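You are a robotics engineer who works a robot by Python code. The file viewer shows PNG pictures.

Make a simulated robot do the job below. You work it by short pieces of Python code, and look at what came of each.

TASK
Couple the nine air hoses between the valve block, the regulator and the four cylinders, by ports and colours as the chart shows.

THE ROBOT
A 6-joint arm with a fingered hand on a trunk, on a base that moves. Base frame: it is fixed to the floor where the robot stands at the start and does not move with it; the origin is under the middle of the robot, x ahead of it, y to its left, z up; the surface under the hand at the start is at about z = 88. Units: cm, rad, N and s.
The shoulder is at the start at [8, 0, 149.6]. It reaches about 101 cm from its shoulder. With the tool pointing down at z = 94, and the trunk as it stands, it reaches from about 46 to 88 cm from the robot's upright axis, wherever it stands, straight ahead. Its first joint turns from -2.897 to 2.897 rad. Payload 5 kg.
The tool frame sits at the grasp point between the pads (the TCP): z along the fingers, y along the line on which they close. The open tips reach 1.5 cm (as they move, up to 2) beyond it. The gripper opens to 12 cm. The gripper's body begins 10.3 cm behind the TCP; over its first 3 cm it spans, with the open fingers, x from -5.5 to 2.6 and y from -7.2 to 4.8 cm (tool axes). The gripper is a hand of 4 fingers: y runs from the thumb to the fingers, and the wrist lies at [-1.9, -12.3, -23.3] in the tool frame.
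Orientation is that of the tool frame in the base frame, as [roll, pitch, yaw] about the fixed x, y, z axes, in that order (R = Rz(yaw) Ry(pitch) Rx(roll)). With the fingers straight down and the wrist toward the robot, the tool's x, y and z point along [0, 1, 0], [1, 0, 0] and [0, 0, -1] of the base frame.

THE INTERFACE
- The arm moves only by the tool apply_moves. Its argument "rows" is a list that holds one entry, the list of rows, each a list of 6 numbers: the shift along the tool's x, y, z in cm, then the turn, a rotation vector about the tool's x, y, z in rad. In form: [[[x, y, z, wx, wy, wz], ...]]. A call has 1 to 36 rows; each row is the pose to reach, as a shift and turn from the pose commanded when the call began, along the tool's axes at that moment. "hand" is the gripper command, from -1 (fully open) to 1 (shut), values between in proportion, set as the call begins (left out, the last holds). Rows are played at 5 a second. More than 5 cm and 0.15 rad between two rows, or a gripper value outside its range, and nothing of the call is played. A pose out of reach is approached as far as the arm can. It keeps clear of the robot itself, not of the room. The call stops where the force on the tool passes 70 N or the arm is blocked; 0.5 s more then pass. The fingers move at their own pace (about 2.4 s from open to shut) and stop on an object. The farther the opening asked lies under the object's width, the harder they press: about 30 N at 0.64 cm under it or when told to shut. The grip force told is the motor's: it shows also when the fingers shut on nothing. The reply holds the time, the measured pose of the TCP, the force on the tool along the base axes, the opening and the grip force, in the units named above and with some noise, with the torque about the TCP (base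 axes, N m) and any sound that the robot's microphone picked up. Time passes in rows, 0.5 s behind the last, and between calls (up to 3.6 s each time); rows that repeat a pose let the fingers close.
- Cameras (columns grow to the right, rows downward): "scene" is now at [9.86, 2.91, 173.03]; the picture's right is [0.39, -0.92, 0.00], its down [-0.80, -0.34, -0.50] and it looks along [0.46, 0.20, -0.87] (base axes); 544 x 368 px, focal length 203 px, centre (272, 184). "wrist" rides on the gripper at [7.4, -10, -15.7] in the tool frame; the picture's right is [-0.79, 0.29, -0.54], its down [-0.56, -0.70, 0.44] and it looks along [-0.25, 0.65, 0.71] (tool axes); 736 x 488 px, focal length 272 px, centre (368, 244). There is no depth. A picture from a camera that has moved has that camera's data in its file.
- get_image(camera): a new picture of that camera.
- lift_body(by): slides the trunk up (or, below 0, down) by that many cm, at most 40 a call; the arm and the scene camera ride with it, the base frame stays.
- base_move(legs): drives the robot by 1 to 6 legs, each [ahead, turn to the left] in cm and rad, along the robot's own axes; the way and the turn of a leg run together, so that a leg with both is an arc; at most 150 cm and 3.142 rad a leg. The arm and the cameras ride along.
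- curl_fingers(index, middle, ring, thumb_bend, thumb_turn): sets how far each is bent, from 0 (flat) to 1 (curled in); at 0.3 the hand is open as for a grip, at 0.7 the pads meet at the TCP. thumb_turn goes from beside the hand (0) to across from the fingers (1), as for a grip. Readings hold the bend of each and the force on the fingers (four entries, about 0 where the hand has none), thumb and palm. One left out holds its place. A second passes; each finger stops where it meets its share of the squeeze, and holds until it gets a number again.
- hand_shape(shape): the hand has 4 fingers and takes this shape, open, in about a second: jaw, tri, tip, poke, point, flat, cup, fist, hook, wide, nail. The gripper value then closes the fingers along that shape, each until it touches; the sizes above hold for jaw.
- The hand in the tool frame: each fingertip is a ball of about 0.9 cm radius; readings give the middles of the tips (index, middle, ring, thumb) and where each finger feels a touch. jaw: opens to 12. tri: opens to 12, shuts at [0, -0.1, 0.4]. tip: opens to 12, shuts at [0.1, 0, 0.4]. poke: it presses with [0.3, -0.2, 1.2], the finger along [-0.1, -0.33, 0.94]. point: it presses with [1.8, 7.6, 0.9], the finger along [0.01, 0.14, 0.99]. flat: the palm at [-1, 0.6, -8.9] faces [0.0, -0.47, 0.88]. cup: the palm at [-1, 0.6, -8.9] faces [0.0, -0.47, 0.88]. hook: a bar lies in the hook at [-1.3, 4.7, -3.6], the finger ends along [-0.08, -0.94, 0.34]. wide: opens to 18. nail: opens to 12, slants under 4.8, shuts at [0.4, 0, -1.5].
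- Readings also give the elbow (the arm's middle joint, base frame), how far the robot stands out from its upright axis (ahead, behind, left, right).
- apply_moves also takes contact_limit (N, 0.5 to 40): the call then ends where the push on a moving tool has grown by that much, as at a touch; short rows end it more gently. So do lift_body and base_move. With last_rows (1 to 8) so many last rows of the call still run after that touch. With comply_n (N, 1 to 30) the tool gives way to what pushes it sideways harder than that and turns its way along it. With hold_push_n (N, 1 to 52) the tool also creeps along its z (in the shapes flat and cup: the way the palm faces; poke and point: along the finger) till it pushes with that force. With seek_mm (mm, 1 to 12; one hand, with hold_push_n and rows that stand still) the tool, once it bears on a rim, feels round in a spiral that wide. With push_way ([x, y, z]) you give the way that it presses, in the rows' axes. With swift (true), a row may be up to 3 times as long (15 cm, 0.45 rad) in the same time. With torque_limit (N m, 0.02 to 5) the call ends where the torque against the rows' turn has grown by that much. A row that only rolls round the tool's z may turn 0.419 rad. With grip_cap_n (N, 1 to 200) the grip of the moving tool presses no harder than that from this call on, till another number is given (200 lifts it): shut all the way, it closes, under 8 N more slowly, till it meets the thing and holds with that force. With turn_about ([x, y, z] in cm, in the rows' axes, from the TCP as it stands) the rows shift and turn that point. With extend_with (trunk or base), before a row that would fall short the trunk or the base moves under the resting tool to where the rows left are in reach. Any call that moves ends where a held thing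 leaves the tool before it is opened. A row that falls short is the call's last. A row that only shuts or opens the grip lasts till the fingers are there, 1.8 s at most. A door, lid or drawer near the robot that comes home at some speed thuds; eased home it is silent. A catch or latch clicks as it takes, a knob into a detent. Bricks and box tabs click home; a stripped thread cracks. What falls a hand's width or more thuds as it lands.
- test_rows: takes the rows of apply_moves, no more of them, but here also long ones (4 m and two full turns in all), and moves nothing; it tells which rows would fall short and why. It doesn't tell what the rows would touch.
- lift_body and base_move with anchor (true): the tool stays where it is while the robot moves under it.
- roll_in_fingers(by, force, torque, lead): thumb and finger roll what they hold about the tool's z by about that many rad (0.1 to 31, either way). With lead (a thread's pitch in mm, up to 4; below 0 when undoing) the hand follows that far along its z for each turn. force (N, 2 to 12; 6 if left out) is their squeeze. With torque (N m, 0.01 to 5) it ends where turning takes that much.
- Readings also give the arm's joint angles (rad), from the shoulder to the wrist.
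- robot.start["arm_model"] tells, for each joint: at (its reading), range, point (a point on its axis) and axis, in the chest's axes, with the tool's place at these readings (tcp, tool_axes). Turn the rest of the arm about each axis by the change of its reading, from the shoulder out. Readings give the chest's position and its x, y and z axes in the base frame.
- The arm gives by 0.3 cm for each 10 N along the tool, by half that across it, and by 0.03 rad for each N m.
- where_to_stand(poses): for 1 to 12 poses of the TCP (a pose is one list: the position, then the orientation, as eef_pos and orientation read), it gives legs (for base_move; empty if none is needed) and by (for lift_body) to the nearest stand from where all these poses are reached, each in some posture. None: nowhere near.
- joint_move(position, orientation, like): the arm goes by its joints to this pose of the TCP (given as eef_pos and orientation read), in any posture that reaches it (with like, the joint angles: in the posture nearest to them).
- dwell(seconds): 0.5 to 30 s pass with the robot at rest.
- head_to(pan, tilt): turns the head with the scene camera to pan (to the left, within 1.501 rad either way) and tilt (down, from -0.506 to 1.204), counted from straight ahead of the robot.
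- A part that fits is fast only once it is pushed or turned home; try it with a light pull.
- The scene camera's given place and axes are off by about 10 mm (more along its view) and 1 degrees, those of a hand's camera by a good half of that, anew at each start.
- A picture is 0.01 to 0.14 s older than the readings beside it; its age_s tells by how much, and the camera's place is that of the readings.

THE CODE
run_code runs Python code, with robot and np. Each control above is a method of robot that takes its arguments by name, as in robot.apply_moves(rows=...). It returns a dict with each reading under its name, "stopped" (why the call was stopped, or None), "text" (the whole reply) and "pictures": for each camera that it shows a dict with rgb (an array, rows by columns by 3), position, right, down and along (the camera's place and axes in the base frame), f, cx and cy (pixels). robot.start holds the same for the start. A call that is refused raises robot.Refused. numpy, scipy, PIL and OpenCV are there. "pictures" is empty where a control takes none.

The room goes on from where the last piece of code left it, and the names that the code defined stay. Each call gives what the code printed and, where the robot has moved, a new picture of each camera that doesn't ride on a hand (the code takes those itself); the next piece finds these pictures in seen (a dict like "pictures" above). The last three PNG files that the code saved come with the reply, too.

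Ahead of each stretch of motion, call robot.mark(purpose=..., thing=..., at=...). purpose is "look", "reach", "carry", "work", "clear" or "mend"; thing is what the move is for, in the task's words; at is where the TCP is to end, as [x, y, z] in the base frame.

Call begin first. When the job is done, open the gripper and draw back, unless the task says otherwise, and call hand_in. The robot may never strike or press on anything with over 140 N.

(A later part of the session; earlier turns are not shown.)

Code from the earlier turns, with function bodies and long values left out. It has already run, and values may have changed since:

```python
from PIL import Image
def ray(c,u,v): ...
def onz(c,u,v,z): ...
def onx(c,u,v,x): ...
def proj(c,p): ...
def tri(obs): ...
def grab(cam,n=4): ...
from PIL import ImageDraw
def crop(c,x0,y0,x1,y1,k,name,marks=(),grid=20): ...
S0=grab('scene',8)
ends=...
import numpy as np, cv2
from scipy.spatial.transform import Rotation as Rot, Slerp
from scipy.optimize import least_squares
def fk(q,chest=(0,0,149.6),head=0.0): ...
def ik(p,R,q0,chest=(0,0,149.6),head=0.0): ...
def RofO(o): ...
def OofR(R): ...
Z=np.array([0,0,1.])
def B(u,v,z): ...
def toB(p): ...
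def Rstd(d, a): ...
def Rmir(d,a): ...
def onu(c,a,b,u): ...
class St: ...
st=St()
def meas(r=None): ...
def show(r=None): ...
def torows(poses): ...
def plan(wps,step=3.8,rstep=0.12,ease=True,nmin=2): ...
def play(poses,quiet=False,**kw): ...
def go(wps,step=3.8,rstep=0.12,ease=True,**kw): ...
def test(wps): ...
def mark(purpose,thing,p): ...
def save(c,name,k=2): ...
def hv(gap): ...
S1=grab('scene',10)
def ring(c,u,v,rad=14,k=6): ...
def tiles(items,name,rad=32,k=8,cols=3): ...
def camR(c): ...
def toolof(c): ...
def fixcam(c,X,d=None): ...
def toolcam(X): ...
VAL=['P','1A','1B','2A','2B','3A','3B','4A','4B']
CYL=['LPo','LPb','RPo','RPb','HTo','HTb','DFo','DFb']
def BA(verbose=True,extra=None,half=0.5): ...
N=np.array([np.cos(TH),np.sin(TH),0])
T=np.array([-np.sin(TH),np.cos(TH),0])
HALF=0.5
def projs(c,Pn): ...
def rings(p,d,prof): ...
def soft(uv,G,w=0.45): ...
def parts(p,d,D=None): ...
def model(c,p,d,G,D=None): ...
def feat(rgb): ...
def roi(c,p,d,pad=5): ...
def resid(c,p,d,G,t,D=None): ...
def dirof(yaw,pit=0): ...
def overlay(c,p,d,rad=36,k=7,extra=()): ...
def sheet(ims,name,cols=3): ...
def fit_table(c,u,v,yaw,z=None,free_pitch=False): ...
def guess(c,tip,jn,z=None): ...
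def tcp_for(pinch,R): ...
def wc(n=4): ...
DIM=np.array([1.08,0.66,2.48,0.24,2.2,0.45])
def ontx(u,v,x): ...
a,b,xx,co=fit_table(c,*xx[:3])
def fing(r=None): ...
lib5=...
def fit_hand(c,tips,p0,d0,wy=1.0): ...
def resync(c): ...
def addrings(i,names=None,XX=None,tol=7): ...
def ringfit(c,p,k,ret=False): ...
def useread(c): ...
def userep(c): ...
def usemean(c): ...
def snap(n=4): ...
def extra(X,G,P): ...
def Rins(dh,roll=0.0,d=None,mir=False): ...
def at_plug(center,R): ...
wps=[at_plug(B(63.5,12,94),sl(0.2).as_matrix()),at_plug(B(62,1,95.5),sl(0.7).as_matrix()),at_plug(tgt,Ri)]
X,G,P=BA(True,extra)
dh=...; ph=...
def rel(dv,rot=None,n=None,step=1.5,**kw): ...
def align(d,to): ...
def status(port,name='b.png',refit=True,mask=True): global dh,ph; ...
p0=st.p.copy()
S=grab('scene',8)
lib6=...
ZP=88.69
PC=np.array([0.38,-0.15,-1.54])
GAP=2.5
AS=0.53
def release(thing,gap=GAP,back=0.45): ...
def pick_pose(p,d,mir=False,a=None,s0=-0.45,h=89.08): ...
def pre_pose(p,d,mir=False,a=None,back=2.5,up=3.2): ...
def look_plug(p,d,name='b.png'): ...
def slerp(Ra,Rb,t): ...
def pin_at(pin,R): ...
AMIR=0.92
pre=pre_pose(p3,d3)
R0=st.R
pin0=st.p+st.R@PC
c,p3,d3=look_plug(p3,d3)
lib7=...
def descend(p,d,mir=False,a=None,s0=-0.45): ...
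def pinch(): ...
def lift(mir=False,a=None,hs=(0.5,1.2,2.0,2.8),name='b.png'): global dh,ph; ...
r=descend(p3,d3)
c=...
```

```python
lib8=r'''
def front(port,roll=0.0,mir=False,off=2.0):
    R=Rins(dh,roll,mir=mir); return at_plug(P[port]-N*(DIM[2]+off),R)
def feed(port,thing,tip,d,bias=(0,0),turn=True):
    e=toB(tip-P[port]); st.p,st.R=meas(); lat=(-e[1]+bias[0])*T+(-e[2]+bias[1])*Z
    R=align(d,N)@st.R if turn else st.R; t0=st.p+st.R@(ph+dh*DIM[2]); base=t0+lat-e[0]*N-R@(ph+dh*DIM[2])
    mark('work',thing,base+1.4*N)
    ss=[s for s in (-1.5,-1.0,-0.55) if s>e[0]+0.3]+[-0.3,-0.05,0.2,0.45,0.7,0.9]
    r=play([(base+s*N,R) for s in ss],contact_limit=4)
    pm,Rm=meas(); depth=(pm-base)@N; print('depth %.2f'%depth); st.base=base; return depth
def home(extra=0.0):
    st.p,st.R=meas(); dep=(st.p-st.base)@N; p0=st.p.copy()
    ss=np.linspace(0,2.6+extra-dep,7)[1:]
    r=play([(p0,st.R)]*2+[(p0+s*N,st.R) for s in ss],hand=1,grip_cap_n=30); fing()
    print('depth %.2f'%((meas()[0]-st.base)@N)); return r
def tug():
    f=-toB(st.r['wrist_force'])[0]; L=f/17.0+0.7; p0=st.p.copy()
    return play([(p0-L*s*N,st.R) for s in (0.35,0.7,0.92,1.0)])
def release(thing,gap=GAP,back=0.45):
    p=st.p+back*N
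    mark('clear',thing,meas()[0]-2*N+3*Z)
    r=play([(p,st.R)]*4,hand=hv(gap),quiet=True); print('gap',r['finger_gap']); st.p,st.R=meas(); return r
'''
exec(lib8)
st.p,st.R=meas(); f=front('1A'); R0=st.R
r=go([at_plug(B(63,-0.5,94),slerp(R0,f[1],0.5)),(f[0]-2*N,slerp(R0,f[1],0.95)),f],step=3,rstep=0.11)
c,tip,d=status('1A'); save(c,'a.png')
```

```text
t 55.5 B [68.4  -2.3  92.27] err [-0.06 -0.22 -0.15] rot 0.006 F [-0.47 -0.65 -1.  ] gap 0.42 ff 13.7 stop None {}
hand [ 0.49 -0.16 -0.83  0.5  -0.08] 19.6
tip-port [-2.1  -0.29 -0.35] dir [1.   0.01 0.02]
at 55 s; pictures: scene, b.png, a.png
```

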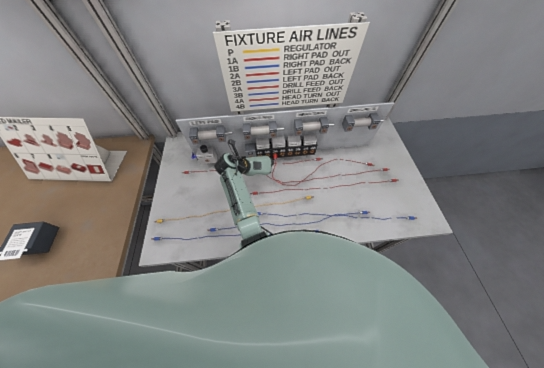

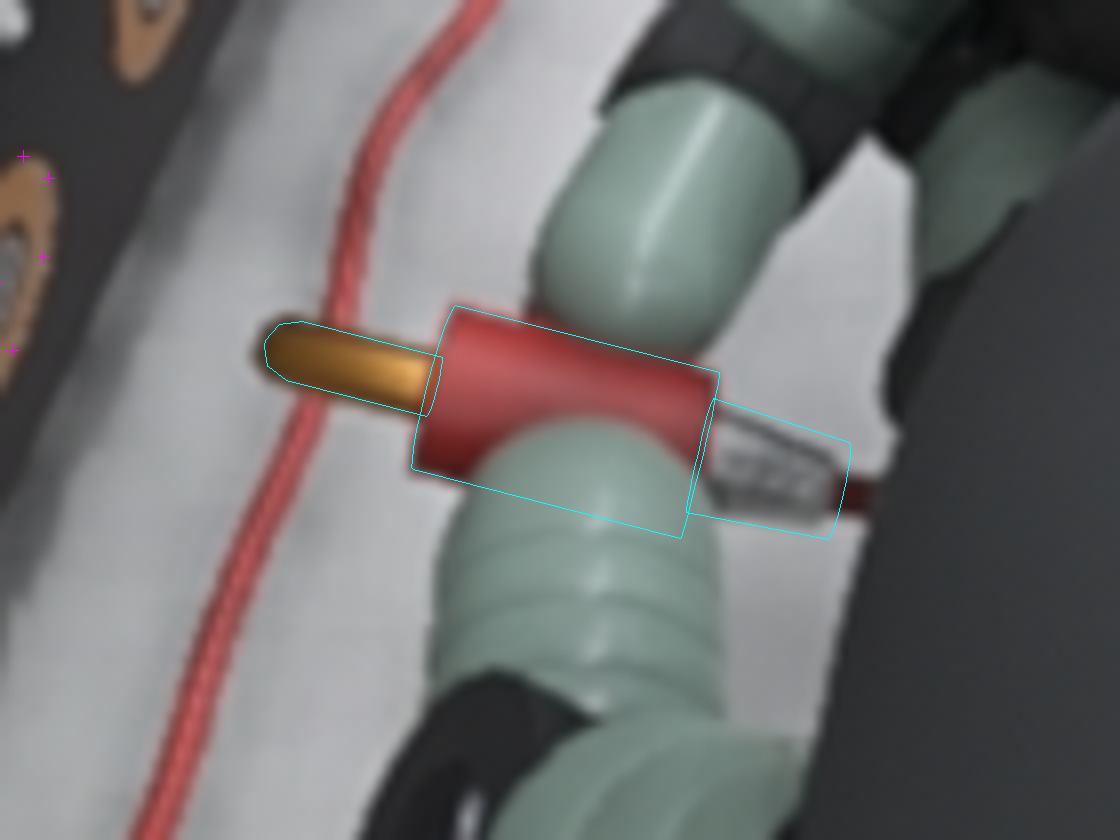

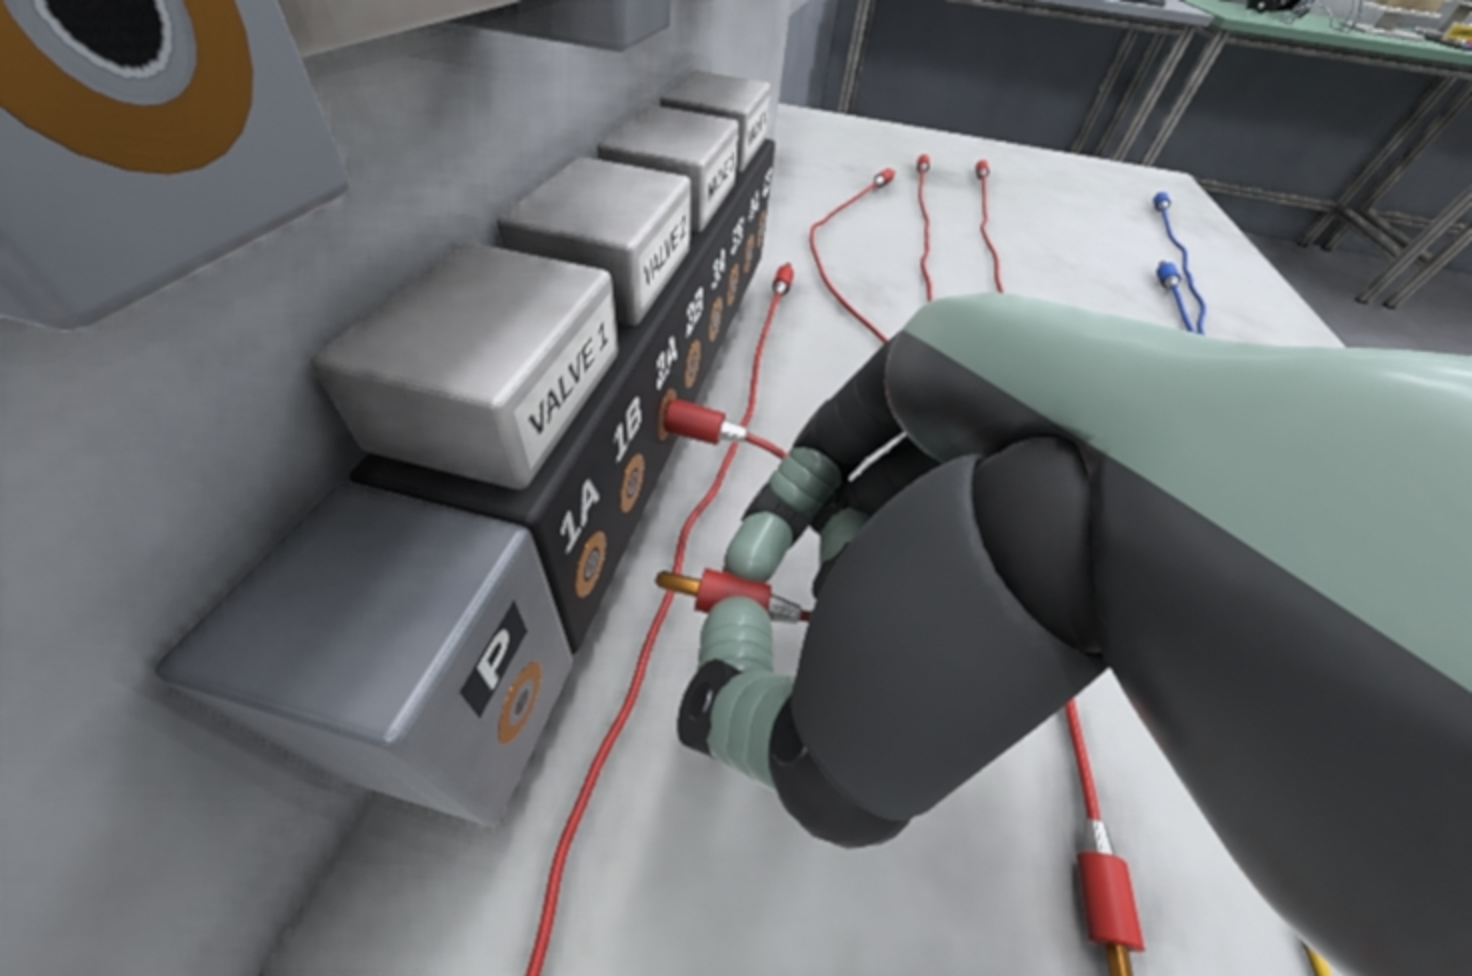

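```python
lib5=lib5.replace("wy*(y[1]-y0)*15,wy*(y[4]-yw)*12","(y[1]-y0)*150,wy*(y[4]-yw)*25").replace("YOFF=0.0","YOFF=0.05"); exec(lib5)
c,tip,d=status('1A')
dep=feed('1A','third red hose into port 1A',tip,d); fing()
if dep>0.4:
    r=home()
    if r.get('heard'): tug()
c,tip,d=status('1A',refit=False)
```

```text
hand [ 0.53 -0.23 -0.95  0.53 -0.07] 19.8
tip-port [-2.12 -0.25 -0.28] dir [ 1.  0. -0.]
t 58.1 B [71.   -2.04 92.71] err [0. 0. 0.] rot 0.000 F [ 0.54 -2.35 -0.9 ] gap 0.36 ff 13.5 stop stopped in row 9: the force on the tool changed by as much as was asked; the commanded pose now lies on the row's line, as far along as the tool got {}
depth 0.47
['bend: [0.74, 1.0, 1.0, 0.48, 1.0]', 'finger forces: [13.3, 0.0, 0.1, 0.0, 10.6, 0.0]', 'fingertips: [[0.45, 1.01, -1.28], [-1.08, -0.38, -6.88], [-3.3, -0.45, -7.71], [0.32, -1.61, -1.55]]', 'touch: [[0.31, 0.39, -0.88], -, -, [0.25, -1.0, -1.1]]']
t 60.1 B [72.31 -2.03 92.7 ] err [-0.82  0.02 -0.01] rot 0.006 F [-18.16  -0.91  -2.  ] gap 0.32 ff 29.5 stop None {'heard': 'snap'}
['bend: [0.74, 1.0, 1.0, 0.48, 1.0]', 'finger forces: [31.2, 0.1, 0.0, 0.0, 26.8, 0.0]', 'fingertips: [[0.47, 1.15, -1.34], [-1.11, -0.34, -7.05], [-3.31, -0.5, -7.8], [0.0, -1.33, -1.73]]', 'touch: [[0.31, 0.48, -0.69], -, -, [0.15, -0.8, -0.86]]', 'heard: snap']
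depth 1.78
t 61.2 B [71.99 -1.92 92.57] err [ 0.63  0.12 -0.14] rot 0.007 F [ 8.55 -3.53 -1.5 ] gap 0.13 ff 30.1 stop None {}
tip-port [ 1.4   0.11 -0.01] dir [ 1. -0. -0.]
at 61 s; pictures: scene, b.png
```

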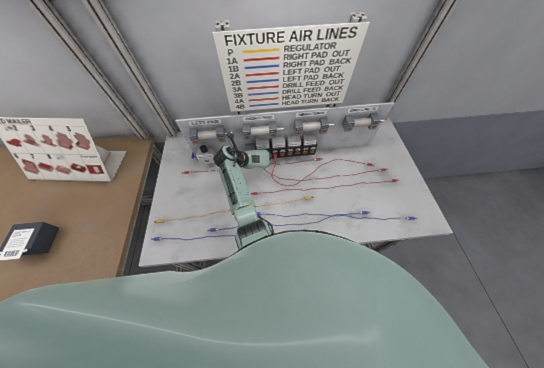

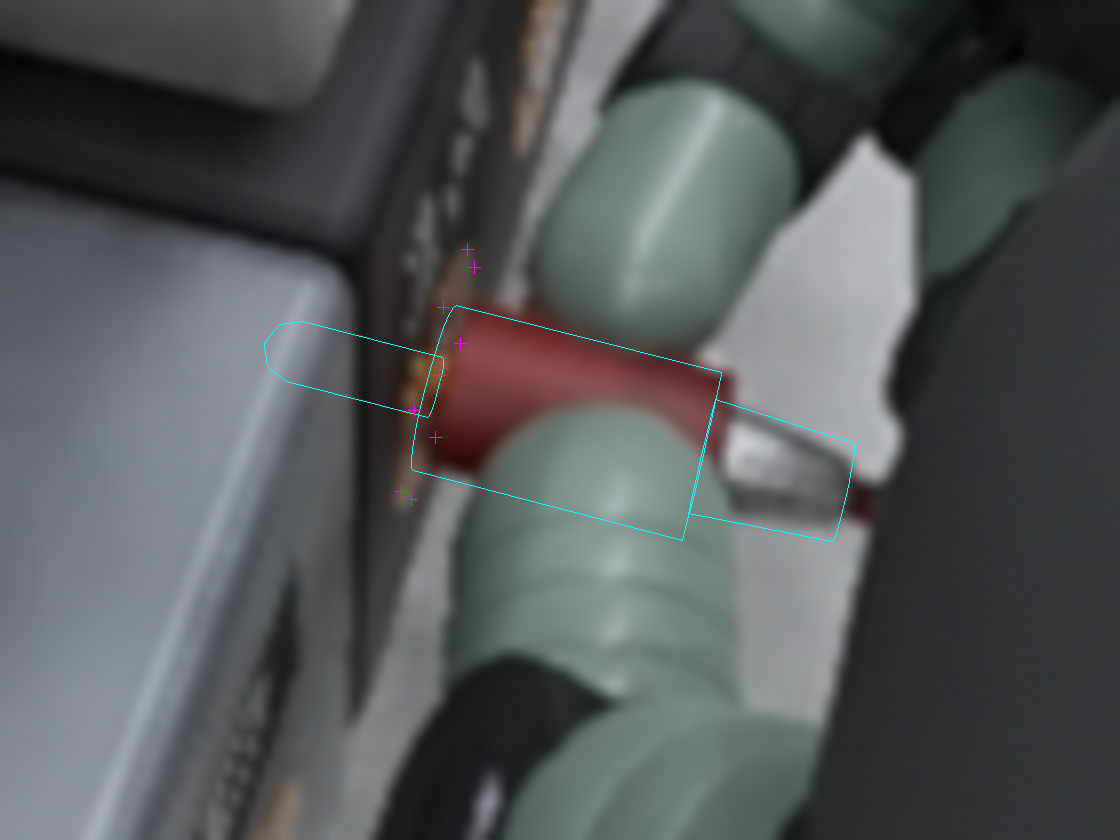

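```python
sp=[(P[k],uv) for k,uv in dict(LPo=(194.5,140.5),LPb=(220.5,138.5),RPo=(246.5,136.3),RPb=(272.3,134.2),HTo=(298.3,132),HTb=(323.3,129.8),DFo=(348.5,127.8),DFb=(373.3,125.6),P=(250.3,155.7),REG=(206.3,159.7)).items()]
sp+=[(P['1A'],(259.3,155)),(P['4B'],(311.3,150.5)),(P['2A'],(274,153.5)),(P['3A'],(289.3,152.5)),(B(70.6,35.4,ZP),(185.5,171.8)),(B(66.68,14.46,ZP),(227.5,174.3)),(B(61.6,0.03,ZP),(258,180.3)),(B(55.14,2.2,ZP),(254,192.5))]
def fitscene(S,sp):
    f=lambda x:np.r_[((projs(fixcam(S,np.r_[x,0]),[p for p,_ in sp])-np.array([u for _,u in sp]))/0.3).ravel(),x[:3]/1.5,x[3:]/0.02]
    s=least_squares(f,np.zeros(6)); print(s.x,np.abs(s.fun[:-6]).max()*.3); return np.r_[s.x,0]
XS=fitscene(S0,sp)
def sc(n=8): return fixcam(grab('scene',n),XS)
def sB(S,u,v,z=None): return toB(onz(S,u+HALF,v+HALF,ZP if z is None else z))
S0f=fixcam(S0,XS)
for k,a in dict(ends,yR=(308,196.7),b3R=(316,230.5)).items(): print(k,sB(S0f,*a))
release('third red hose at port 1A')
b=sB(S0f,158.5,220); py=B(*b); dy=dirof(1.64)
pre=pre_pose(py,dy); R0=st.R; pin0=st.p+st.R@PC
wps=[pin_at(pin0-2*N+3*Z,R0),pin_at(B(58,14,100),slerp(R0,pre[1],0.5)),pre]
test(wps)
mark('reach','left end of the yellow hose',pick_pose(py,dy)[0])
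r=go(wps)
c,py,dy=look_plug(py,dy); save(c,'a.png')
S=sc(); crop(S,135,140,460,270,5,'c.png')
```

```text
Traceback (most recent call last):
  File "code37", line 2, in <module>
    sp=[(P[k],uv) for k,uv in dict(LPo=(194.5,140.5),LPb=(220.5,138.5),RPo=(246.5,136.3),RPb=(272.3,134.2),HTo=(298.3,132),HTb=(323.3,129.8),DFo=(348.5,127.8),DFb=(373.3,125.6),P=(250.3,155.7),REG=(206.3,159.7)).items()]
         ~^^^
KeyError: 'DFb'
at 61 s; pictures: none, as the robot has not moved
```

```python
P['DFb']=P['DFo']+(P['HTb']-P['HTo'])
sp=[(P[k],uv) for k,uv in dict(LPo=(194.5,140.5),LPb=(220.5,138.5),RPo=(246.5,136.3),RPb=(272.3,134.2),HTo=(298.3,132),HTb=(323.3,129.8),DFo=(348.5,127.8),DFb=(373.3,125.6),P=(250.3,155.7),REG=(206.3,159.7)).items()]
sp+=[(P['1A'],(259.3,155)),(P['4B'],(311.3,150.5)),(P['2A'],(274,153.5)),(P['3A'],(289.3,152.5)),(B(70.6,35.4,ZP),(185.5,171.8)),(B(66.68,14.46,ZP),(227.5,174.3)),(B(61.6,0.03,ZP),(258,180.3)),(B(55.14,2.2,ZP),(254,192.5))]
def fitscene(S,sp):
    f=lambda x:np.r_[((projs(fixcam(S,np.r_[x,0]),[p for p,_ in sp])-np.array([u for _,u in sp]))/0.3).ravel(),x[:3]/1.5,x[3:]/0.02]
    s=least_squares(f,np.zeros(6)); print(s.x,np.abs(s.fun[:-6]).max()*.3); return np.r_[s.x,0]
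XS=fitscene(S0,sp)
def sc(n=8): return fixcam(grab('scene',n),XS)
def sB(S,u,v,z=None): return toB(onz(S,u+HALF,v+HALF,ZP if z is None else z))
S0f=fixcam(S0,XS)
for k,a in dict(ends,yR=(308,196.7),b3R=(316,230.5)).items(): print(k,sB(S0f,*a))
release('third red hose at port 1A')
b=sB(S0f,158.5,220); py=B(*b); dy=dirof(1.64)
pre=pre_pose(py,dy); R0=st.R; pin0=st.p+st.R@PC
wps=[pin_at(pin0-2*N+3*Z,R0),pin_at(B(58,14,100),slerp(R0,pre[1],0.5)),pre]
test(wps)
mark('reach','left end of the yellow hose',pick_pose(py,dy)[0])
r=go(wps)
c,py,dy=look_plug(py,dy); save(c,'a.png')
S=sc(); crop(S,135,140,460,270,5,'c.png')
```

```text
[-0.26 -0.26  0.18  0.   -0.    0.01] 0.3805443295974272
r1L [70.46 35.5  88.69]
r1R [ 71.38 -31.59  88.69]
r2L [66.66 14.64 88.69]
r2R [ 66.16 -52.63  88.69]
r3L [61.55 -0.1  88.69]
r3R [ 61.5  -67.24  88.69]
r4L [55.1   2.25 88.69]
r4R [ 54.79 -65.21  88.69]
yL [46.14 44.59 88.69]
b1L [44.87  1.55 88.69]
b1R [ 35.47 -64.9   88.69]
b2L [39.58 21.34 88.69]
b2R [ 40.2  -45.59  88.69]
b3L [38.31 44.49 88.69]
yR [ 50.18 -22.43  88.69]
b3R [ 34.15 -22.69  88.69]
gap 2.9
every row is in reach
fingertips at the last pose, as now bent (base frame): [[23.0, 60.1, 92.3], [22.5, 55.4, 95.5], [23.5, 53.3, 95.2], [19.0, 57.3, 92.3]]
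t 66.7 B [46.66 41.66 90.71] err [ 0.19 -0.44 -0.05] rot 0.005 F [-0.24 -0.44 -0.3 ] gap 2.61 ff 0.1 stop None {}
plug [46.04 44.48  1.63  0.  ] cost 6.3 moved [-0.1  -0.11 -0.  ]
at 67 s; pictures: scene, b.png, a.png, c.png
```

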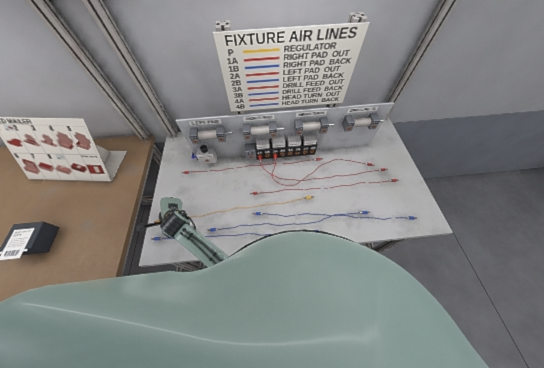

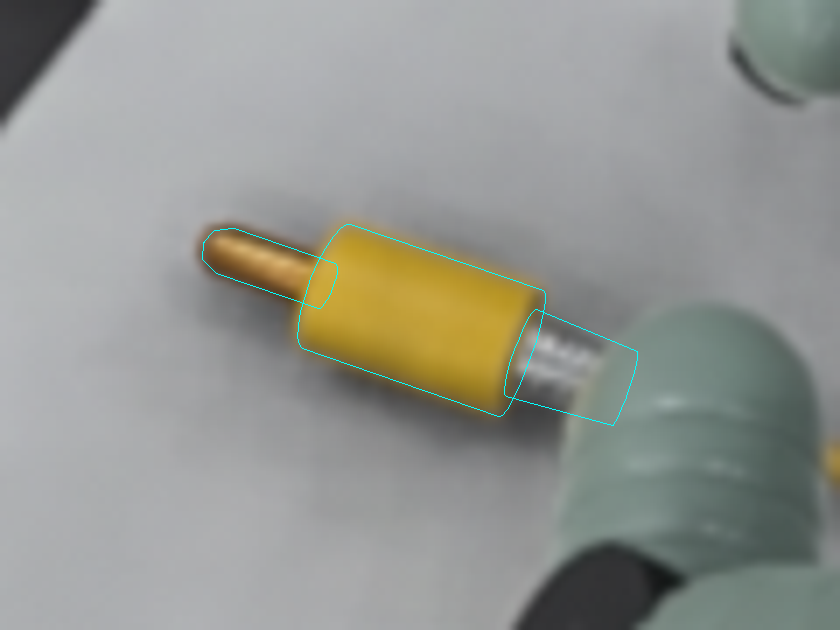

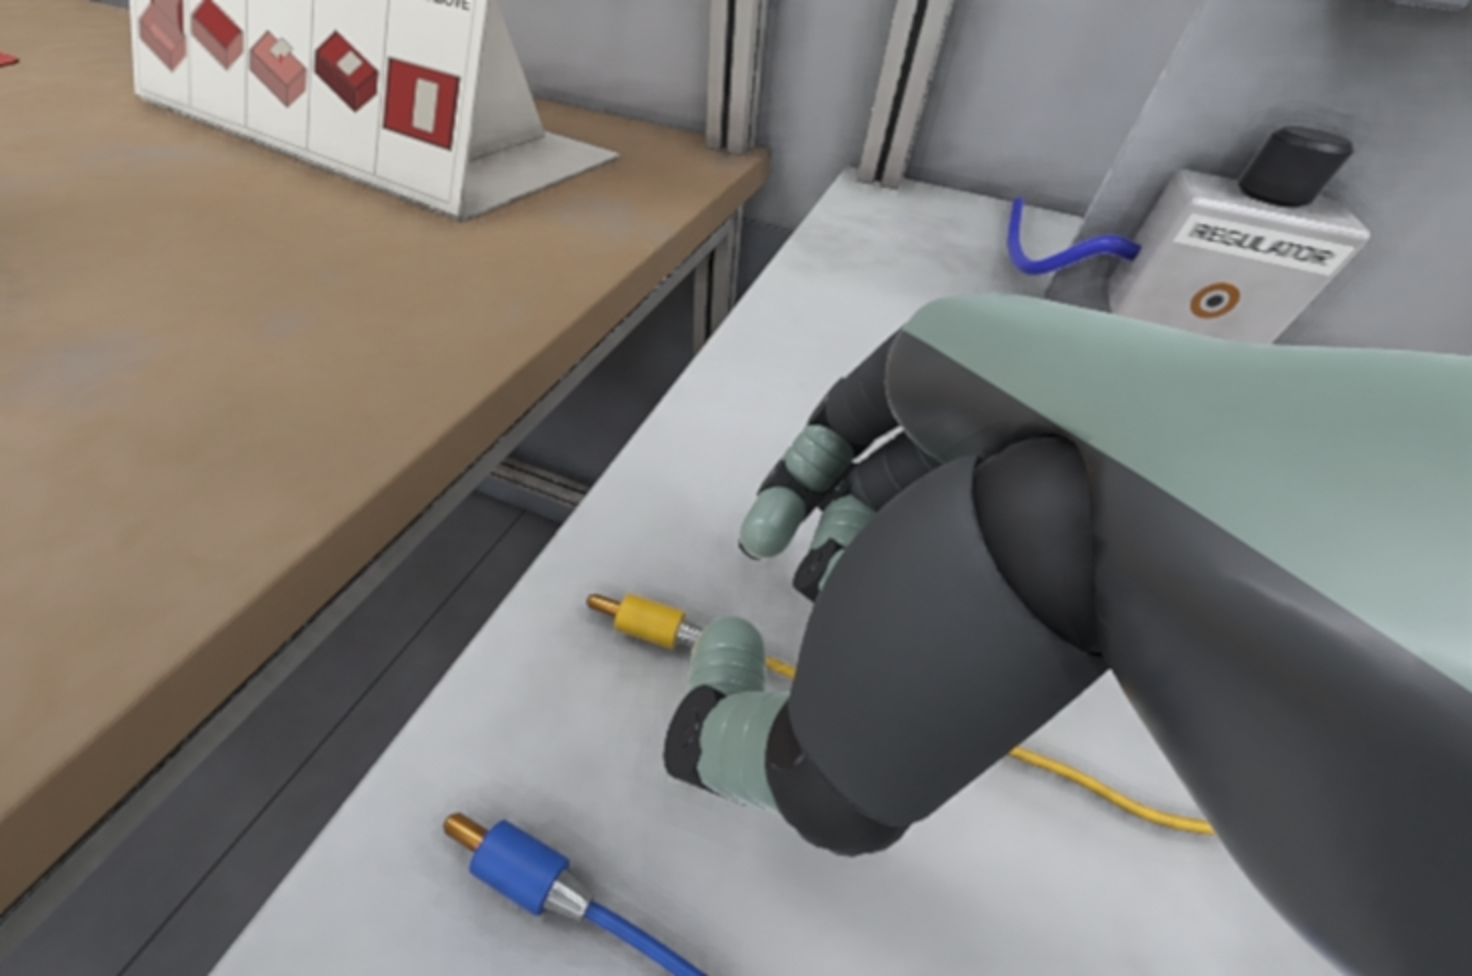

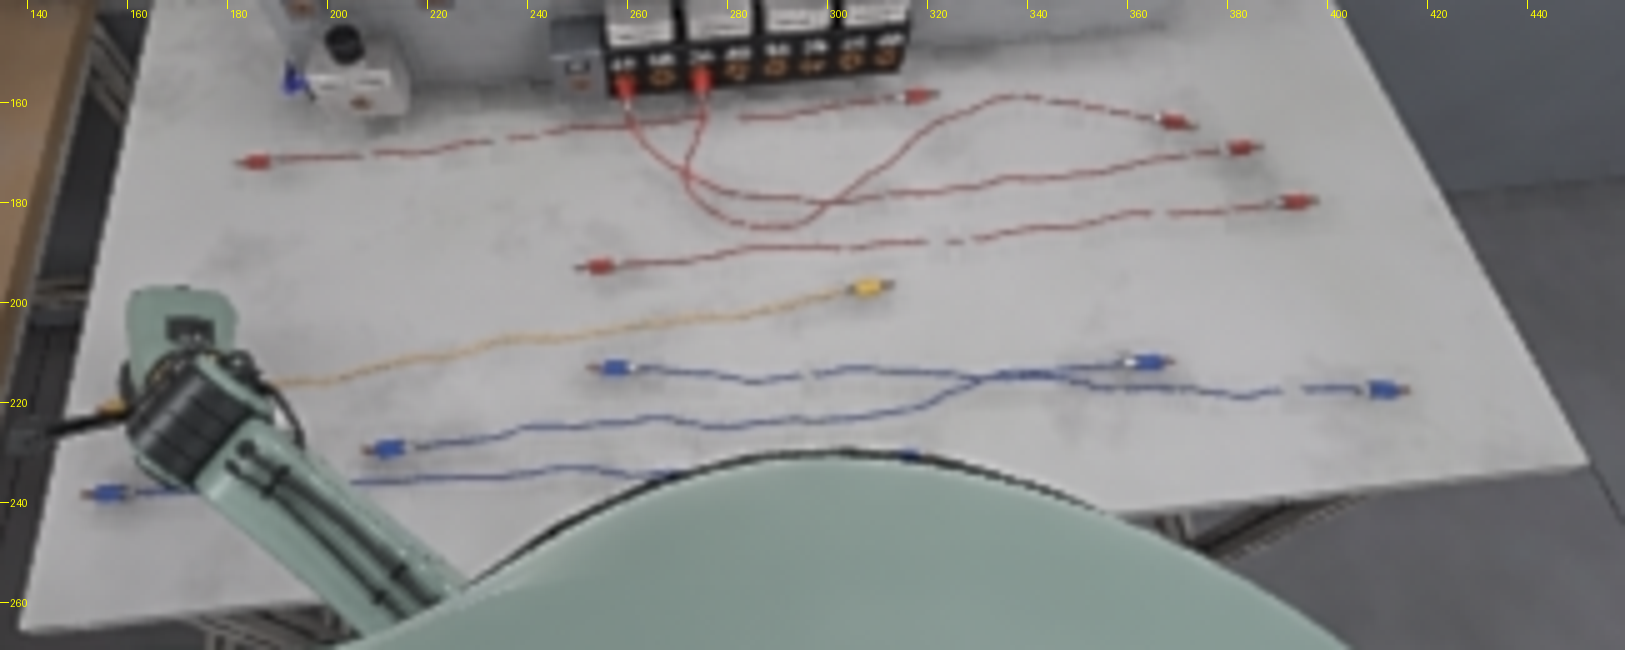

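```python
r=descend(py,dy)
if not r['stopped'] and r['wrist_force'][2]<8:
    pinch()
    mark('carry','yellow hose to the regulator',P['REG']-N*1.0-1.2*Z)
    c=lift()
    st.p,st.R=meas(); f=front('REG'); R0=st.R
    wps=[at_plug(B(55,33,95),slerp(R0,f[1],0.5)),(f[0]-3*N,slerp(R0,f[1],0.95)),f]
    test(wps+[(f[0]+4.7*N,f[1])])
    print(ik(f[0]+4.7*N,f[1],st.r['joint angles']))
```

```text
t 68.3 B [46.02 44.79 87.53] err [-0.17  0.3   0.05] rot 0.011 F [-0.55  0.87 -1.  ] gap 2.61 ff 0.1 stop None {}
['bend: [0.72, 0.93, 0.95, 0.48, 1.0]', 'finger forces: [0.0, 0.1, 0.0, 0.0, 0.1, 0.0]', 'fingertips: [[0.39, 2.17, -1.42], [-1.03, -0.42, -5.58], [-3.32, -0.78, -6.48], [0.34, -2.36, -1.49]]']
pinch vs plug: along -0.15 left 0.14 z 89.05
t 70.9 B [45.95 44.86 87.44] err [0. 0. 0.] rot 0.000 F [-1.41 -0.71  2.5 ] gap 0.76 ff 5.0 stop None {}
['bend: [0.75, 0.99, 1.0, 0.48, 1.0]', 'finger forces: [3.8, 0.0, 0.0, 0.0, 6.6, 0.0]', 'fingertips: [[0.46, 1.11, -1.48], [-1.13, -0.23, -6.63], [-3.31, -0.51, -7.6], [0.23, -1.67, -1.7]]', 'touch: [[0.35, 0.42, -1.3], -, -, [0.13, -1.09, -1.23]]']
t 72.1 B [46.11 44.75 89.99] err [ 0.16 -0.11 -0.25] rot 0.004 F [ 0.31 -0.06  0.6 ] gap 0.58 ff 6.0 stop None {}
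['bend: [0.75, 1.0, 1.0, 0.48, 1.0]', 'finger forces: [6.2, 0.1, 0.0, 0.1, 6.0, 0.0]', 'fingertips: [[0.47, 1.03, -1.4], [-1.13, -0.35, -6.93], [-3.28, -0.49, -7.88], [0.26, -1.63, -1.69]]', 'touch: [[0.4, 0.44, -1.32], -, -, [0.22, -0.89, -1.39]]']
hand [ 0.44 -0.25 -1.18  0.53 -0.09] 5.6 s0 -0.25
would fall short: row 17, 18 (row 17: the arm is stretched; short by 2.1 cm and 0.0 rad; the last pose is in reach with the trunk moved by -10.0 cm; with extend_with the robot looks for a place from which the rows are in reach)
fingertips at the last pose, as now bent (base frame): [[53.0, 54.9, 94.1], [48.6, 54.4, 98.1], [46.4, 53.7, 97.7], [51.7, 57.1, 94.2]]
(array([-1.14,  0.96,  0.  ,  0.21, -0.81, -1.32,  2.73]), np.float64(1.843239890406581))
at 72 s; pictures: scene, b.png
```

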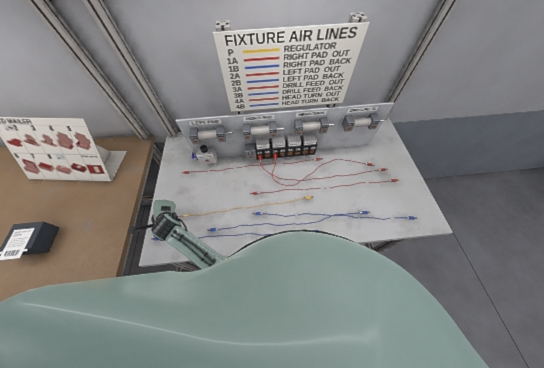

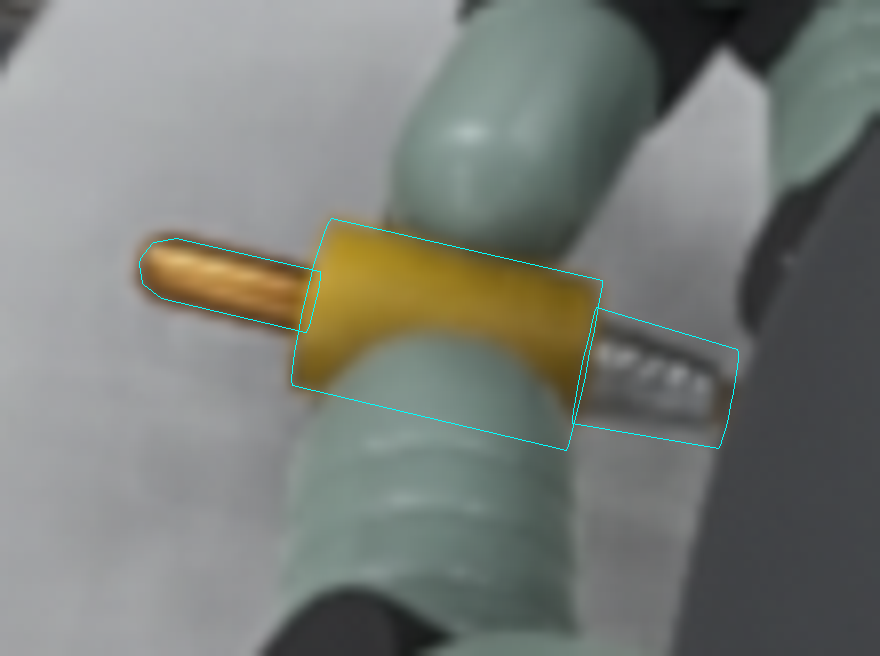

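```python
f=front('REG',0.3)
wps=[at_plug(B(55,33,95),slerp(R0,f[1],0.5)),(f[0]-3*N,slerp(R0,f[1],0.95)),f]
test(wps+[(f[0]+4.7*N,f[1])]); print(ik(f[0]+4.7*N,f[1],st.r['joint angles']))
r=go(wps,step=3.4,rstep=0.12)
def status(port,name='b.png',refit=True,mask=True):
    global ph,dh
    c=snap(); tp,tR=toolof(c); cf=fixcam(c,X)
    if refit:
        kk=dict(c); kk['rgb']=c['rgb'].copy()
        for q in VAL+CYL+['REG']:
            if mask and (P[q]-cf['position'])@cf['along']>3:
                uv=projs(cf,rings(P[q],N,[(0,1.35)])); cv2.fillConvexPoly(kk['rgb'],np.round(uv).astype(np.int32),(20,20,20))
        ph,dh,xh,co,_=fit_hand(kk,st.r['fingertips'],ph,dh,0.4); print('hand',xh,round(co,1))
        try:
            x,rms=ringfit(cf,P[port],port,True); print('ring',x[:4],'rms %.2f'%rms,'px',projs(cf,[P[port]+x[0]*T+x[1]*Z])[0]-projs(cf,[P[port]])[0])
        except Exception as ex: print('no ring',ex)
    tip=tp+tR@(ph+dh*DIM[2])
    print('tip-port',toB(tip-P[port]),'dir',toB(tR@dh))
    im=overlay(cf,tp+tR@ph,tR@dh,rad=90,k=6,extra=list(rings(P[port],N,[(0,1.04)])[::3])+[P[port],tip+N*((P[port]-tip)@N)])
    sheet([im],name); return c,tip,tR@dh
c,tip,d=status('REG'); save(c,'a.png')
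```

```text
every row is in reach
fingertips at the last pose, as now bent (base frame): [[53.0, 54.9, 93.7], [49.2, 53.3, 98.0], [47.0, 52.7, 97.7], [51.8, 57.0, 94.6]]
(array([-1.08,  0.79,  0.  ,  0.62, -0.57, -1.37,  2.59]), np.float64(4.4923819302778567e-14))
t 76.0 B [68.65 23.93 92.65] err [-0.04 -0.28  0.33] rot 0.007 F [-0.93  0.17 -0.3 ] gap 0.54 ff 6.4 stop None {}
hand [ 0.49 -0.25 -1.17  0.54 -0.08] 17.4
ring [0.04 0.37 0.54 1.02] rms 0.08 px [-1.49 -1.11]
tip-port [-2.06 -0.21  0.17] dir [ 1.   -0.02 -0.01]
at 76 s; pictures: scene, b.png, a.png
```

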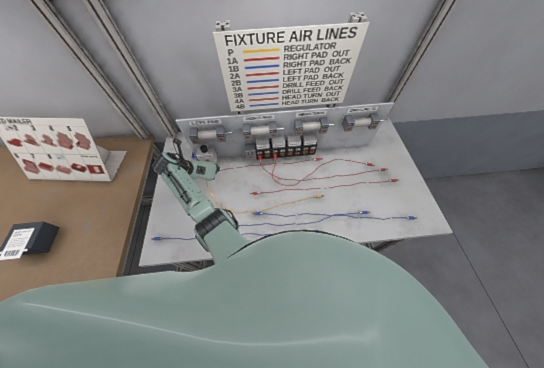

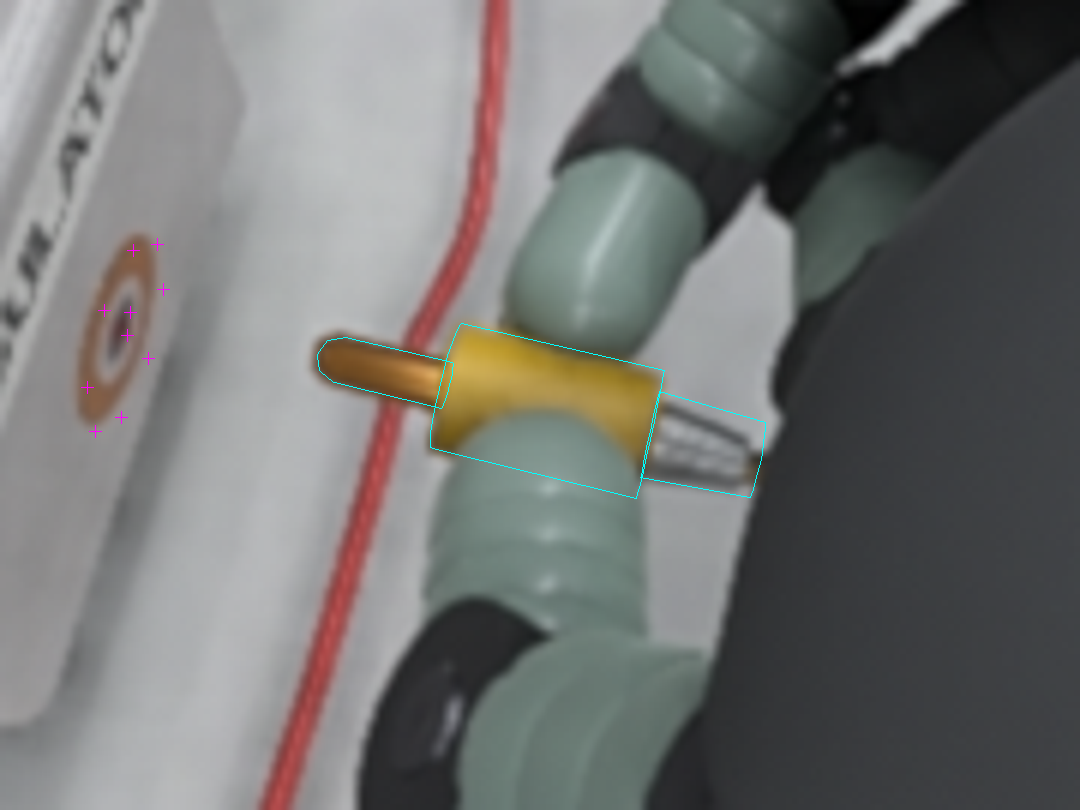

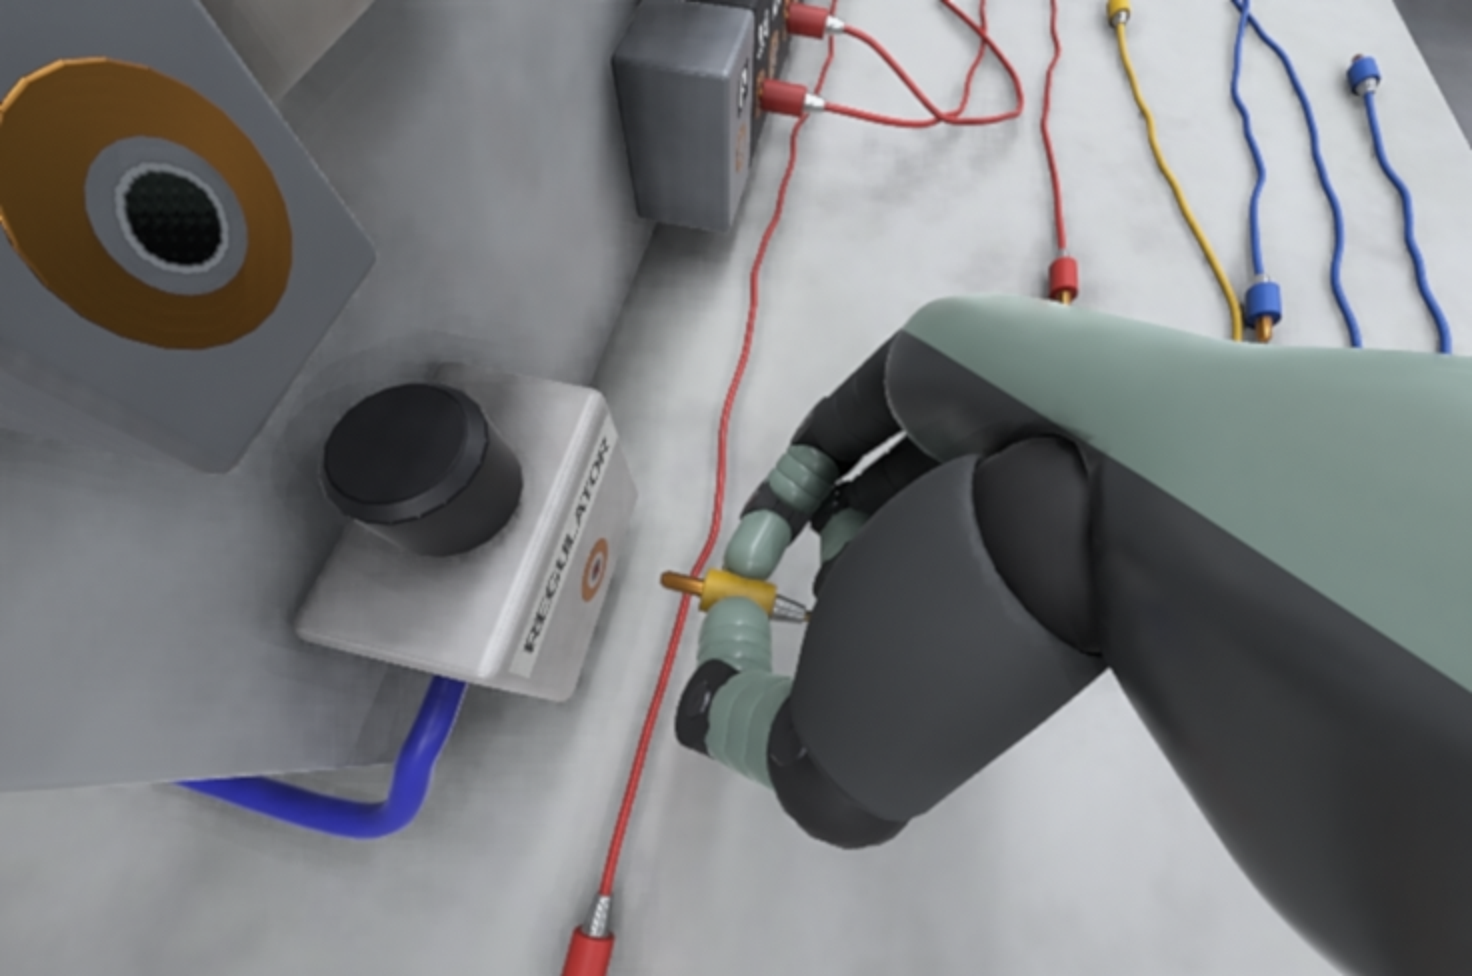

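```python
cw=fixcam(c,X)
dep=feed('REG','yellow hose into the regulator',tip,d,bias=(-0.07,-0.05)); fing()
if dep>0.4:
    r=home()
    if r.get('heard'): tug()
c,tip,d=status('REG',refit=False)
def topview(c,name=None,u0=22,u1=82,v0=-82,v1=54,k=11,z=88.3):
    us=np.arange(u1,u0,-1/k); vs=np.arange(v1,v0,-1/k); V,U=np.meshgrid(vs,us)
    Pn=U[...,None]*N+V[...,None]*T+z*Z; uv=projs(c,Pn.reshape(-1,3)).reshape(*U.shape,2).astype(np.float32)
    bad=((Pn-np.array(c['position']))@np.array(c['along']))<1; uv[bad]=-10
    im=Image.fromarray(cv2.remap(c['rgb'],uv[...,0],uv[...,1],cv2.INTER_CUBIC)); dr=ImageDraw.Draw(im)
    for v in range(-80,60,10): x=(v1-v)*k; dr.line([x,0,x,8],fill=(255,255,0)); dr.text((x+2,8),str(v),fill=(255,255,0)); dr.line([x,im.size[1]-8,x,im.size[1]],fill=(255,255,0)); dr.text((x+2,im.size[1]-20),str(v),fill=(255,255,0))
    for u in range(20,90,10): y=(u1-u)*k; dr.line([0,y,8,y],fill=(255,255,0)); dr.text((10,y-5),str(u),fill=(255,255,0))
    if name: im.save(name)
    return im
sheet([topview(fixcam(S1,XS)),topview(cw)],'c.png',cols=1)
```

```text
t 78.4 B [71.24 24.21 92.3 ] err [-0.37  0.18 -0.11] rot 0.004 F [-3.62 -1.21  0.9 ] gap 0.54 ff 12.8 stop None {}
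depth 0.53
['bend: [0.75, 1.0, 1.0, 0.48, 1.0]', 'finger forces: [8.9, 0.1, 0.0, 0.0, 7.9, 0.1]', 'fingertips: [[0.47, 1.03, -1.4], [-1.13, -0.35, -6.93], [-3.28, -0.49, -7.88], [0.26, -1.63, -1.69]]', 'touch: [[0.43, 0.37, -1.25], -, -, [0.32, -0.85, -1.28]]']
t 80.2 B [72.42 24.28 92.52] err [-0.89  0.07  0.22] rot 0.006 F [-23.76  -1.15   5.3 ] gap 0.52 ff 30.2 stop None {'heard': 'snap'}
['bend: [0.74, 1.0, 1.0, 0.48, 1.0]', 'finger forces: [36.1, 0.1, 0.0, 0.0, 30.2, 0.1]', 'fingertips: [[0.49, 1.17, -1.39], [-1.13, -0.35, -6.93], [-3.28, -0.49, -7.88], [0.08, -1.45, -1.75]]', 'touch: [[0.5, 0.47, -0.8], -, -, [0.48, -0.74, -1.07]]', 'heard: snap']
depth 1.71
t 81.6 B [72.04 24.22 92.35] err [0.82 0.01 0.05] rot 0.003 F [ 9.98 -0.09  0.6 ] gap 0.27 ff 30.0 stop None {}
tip-port [ 1.32  0.04 -0.02] dir [1. 0. 0.]
at 82 s; pictures: scene, b.png, c.png
```

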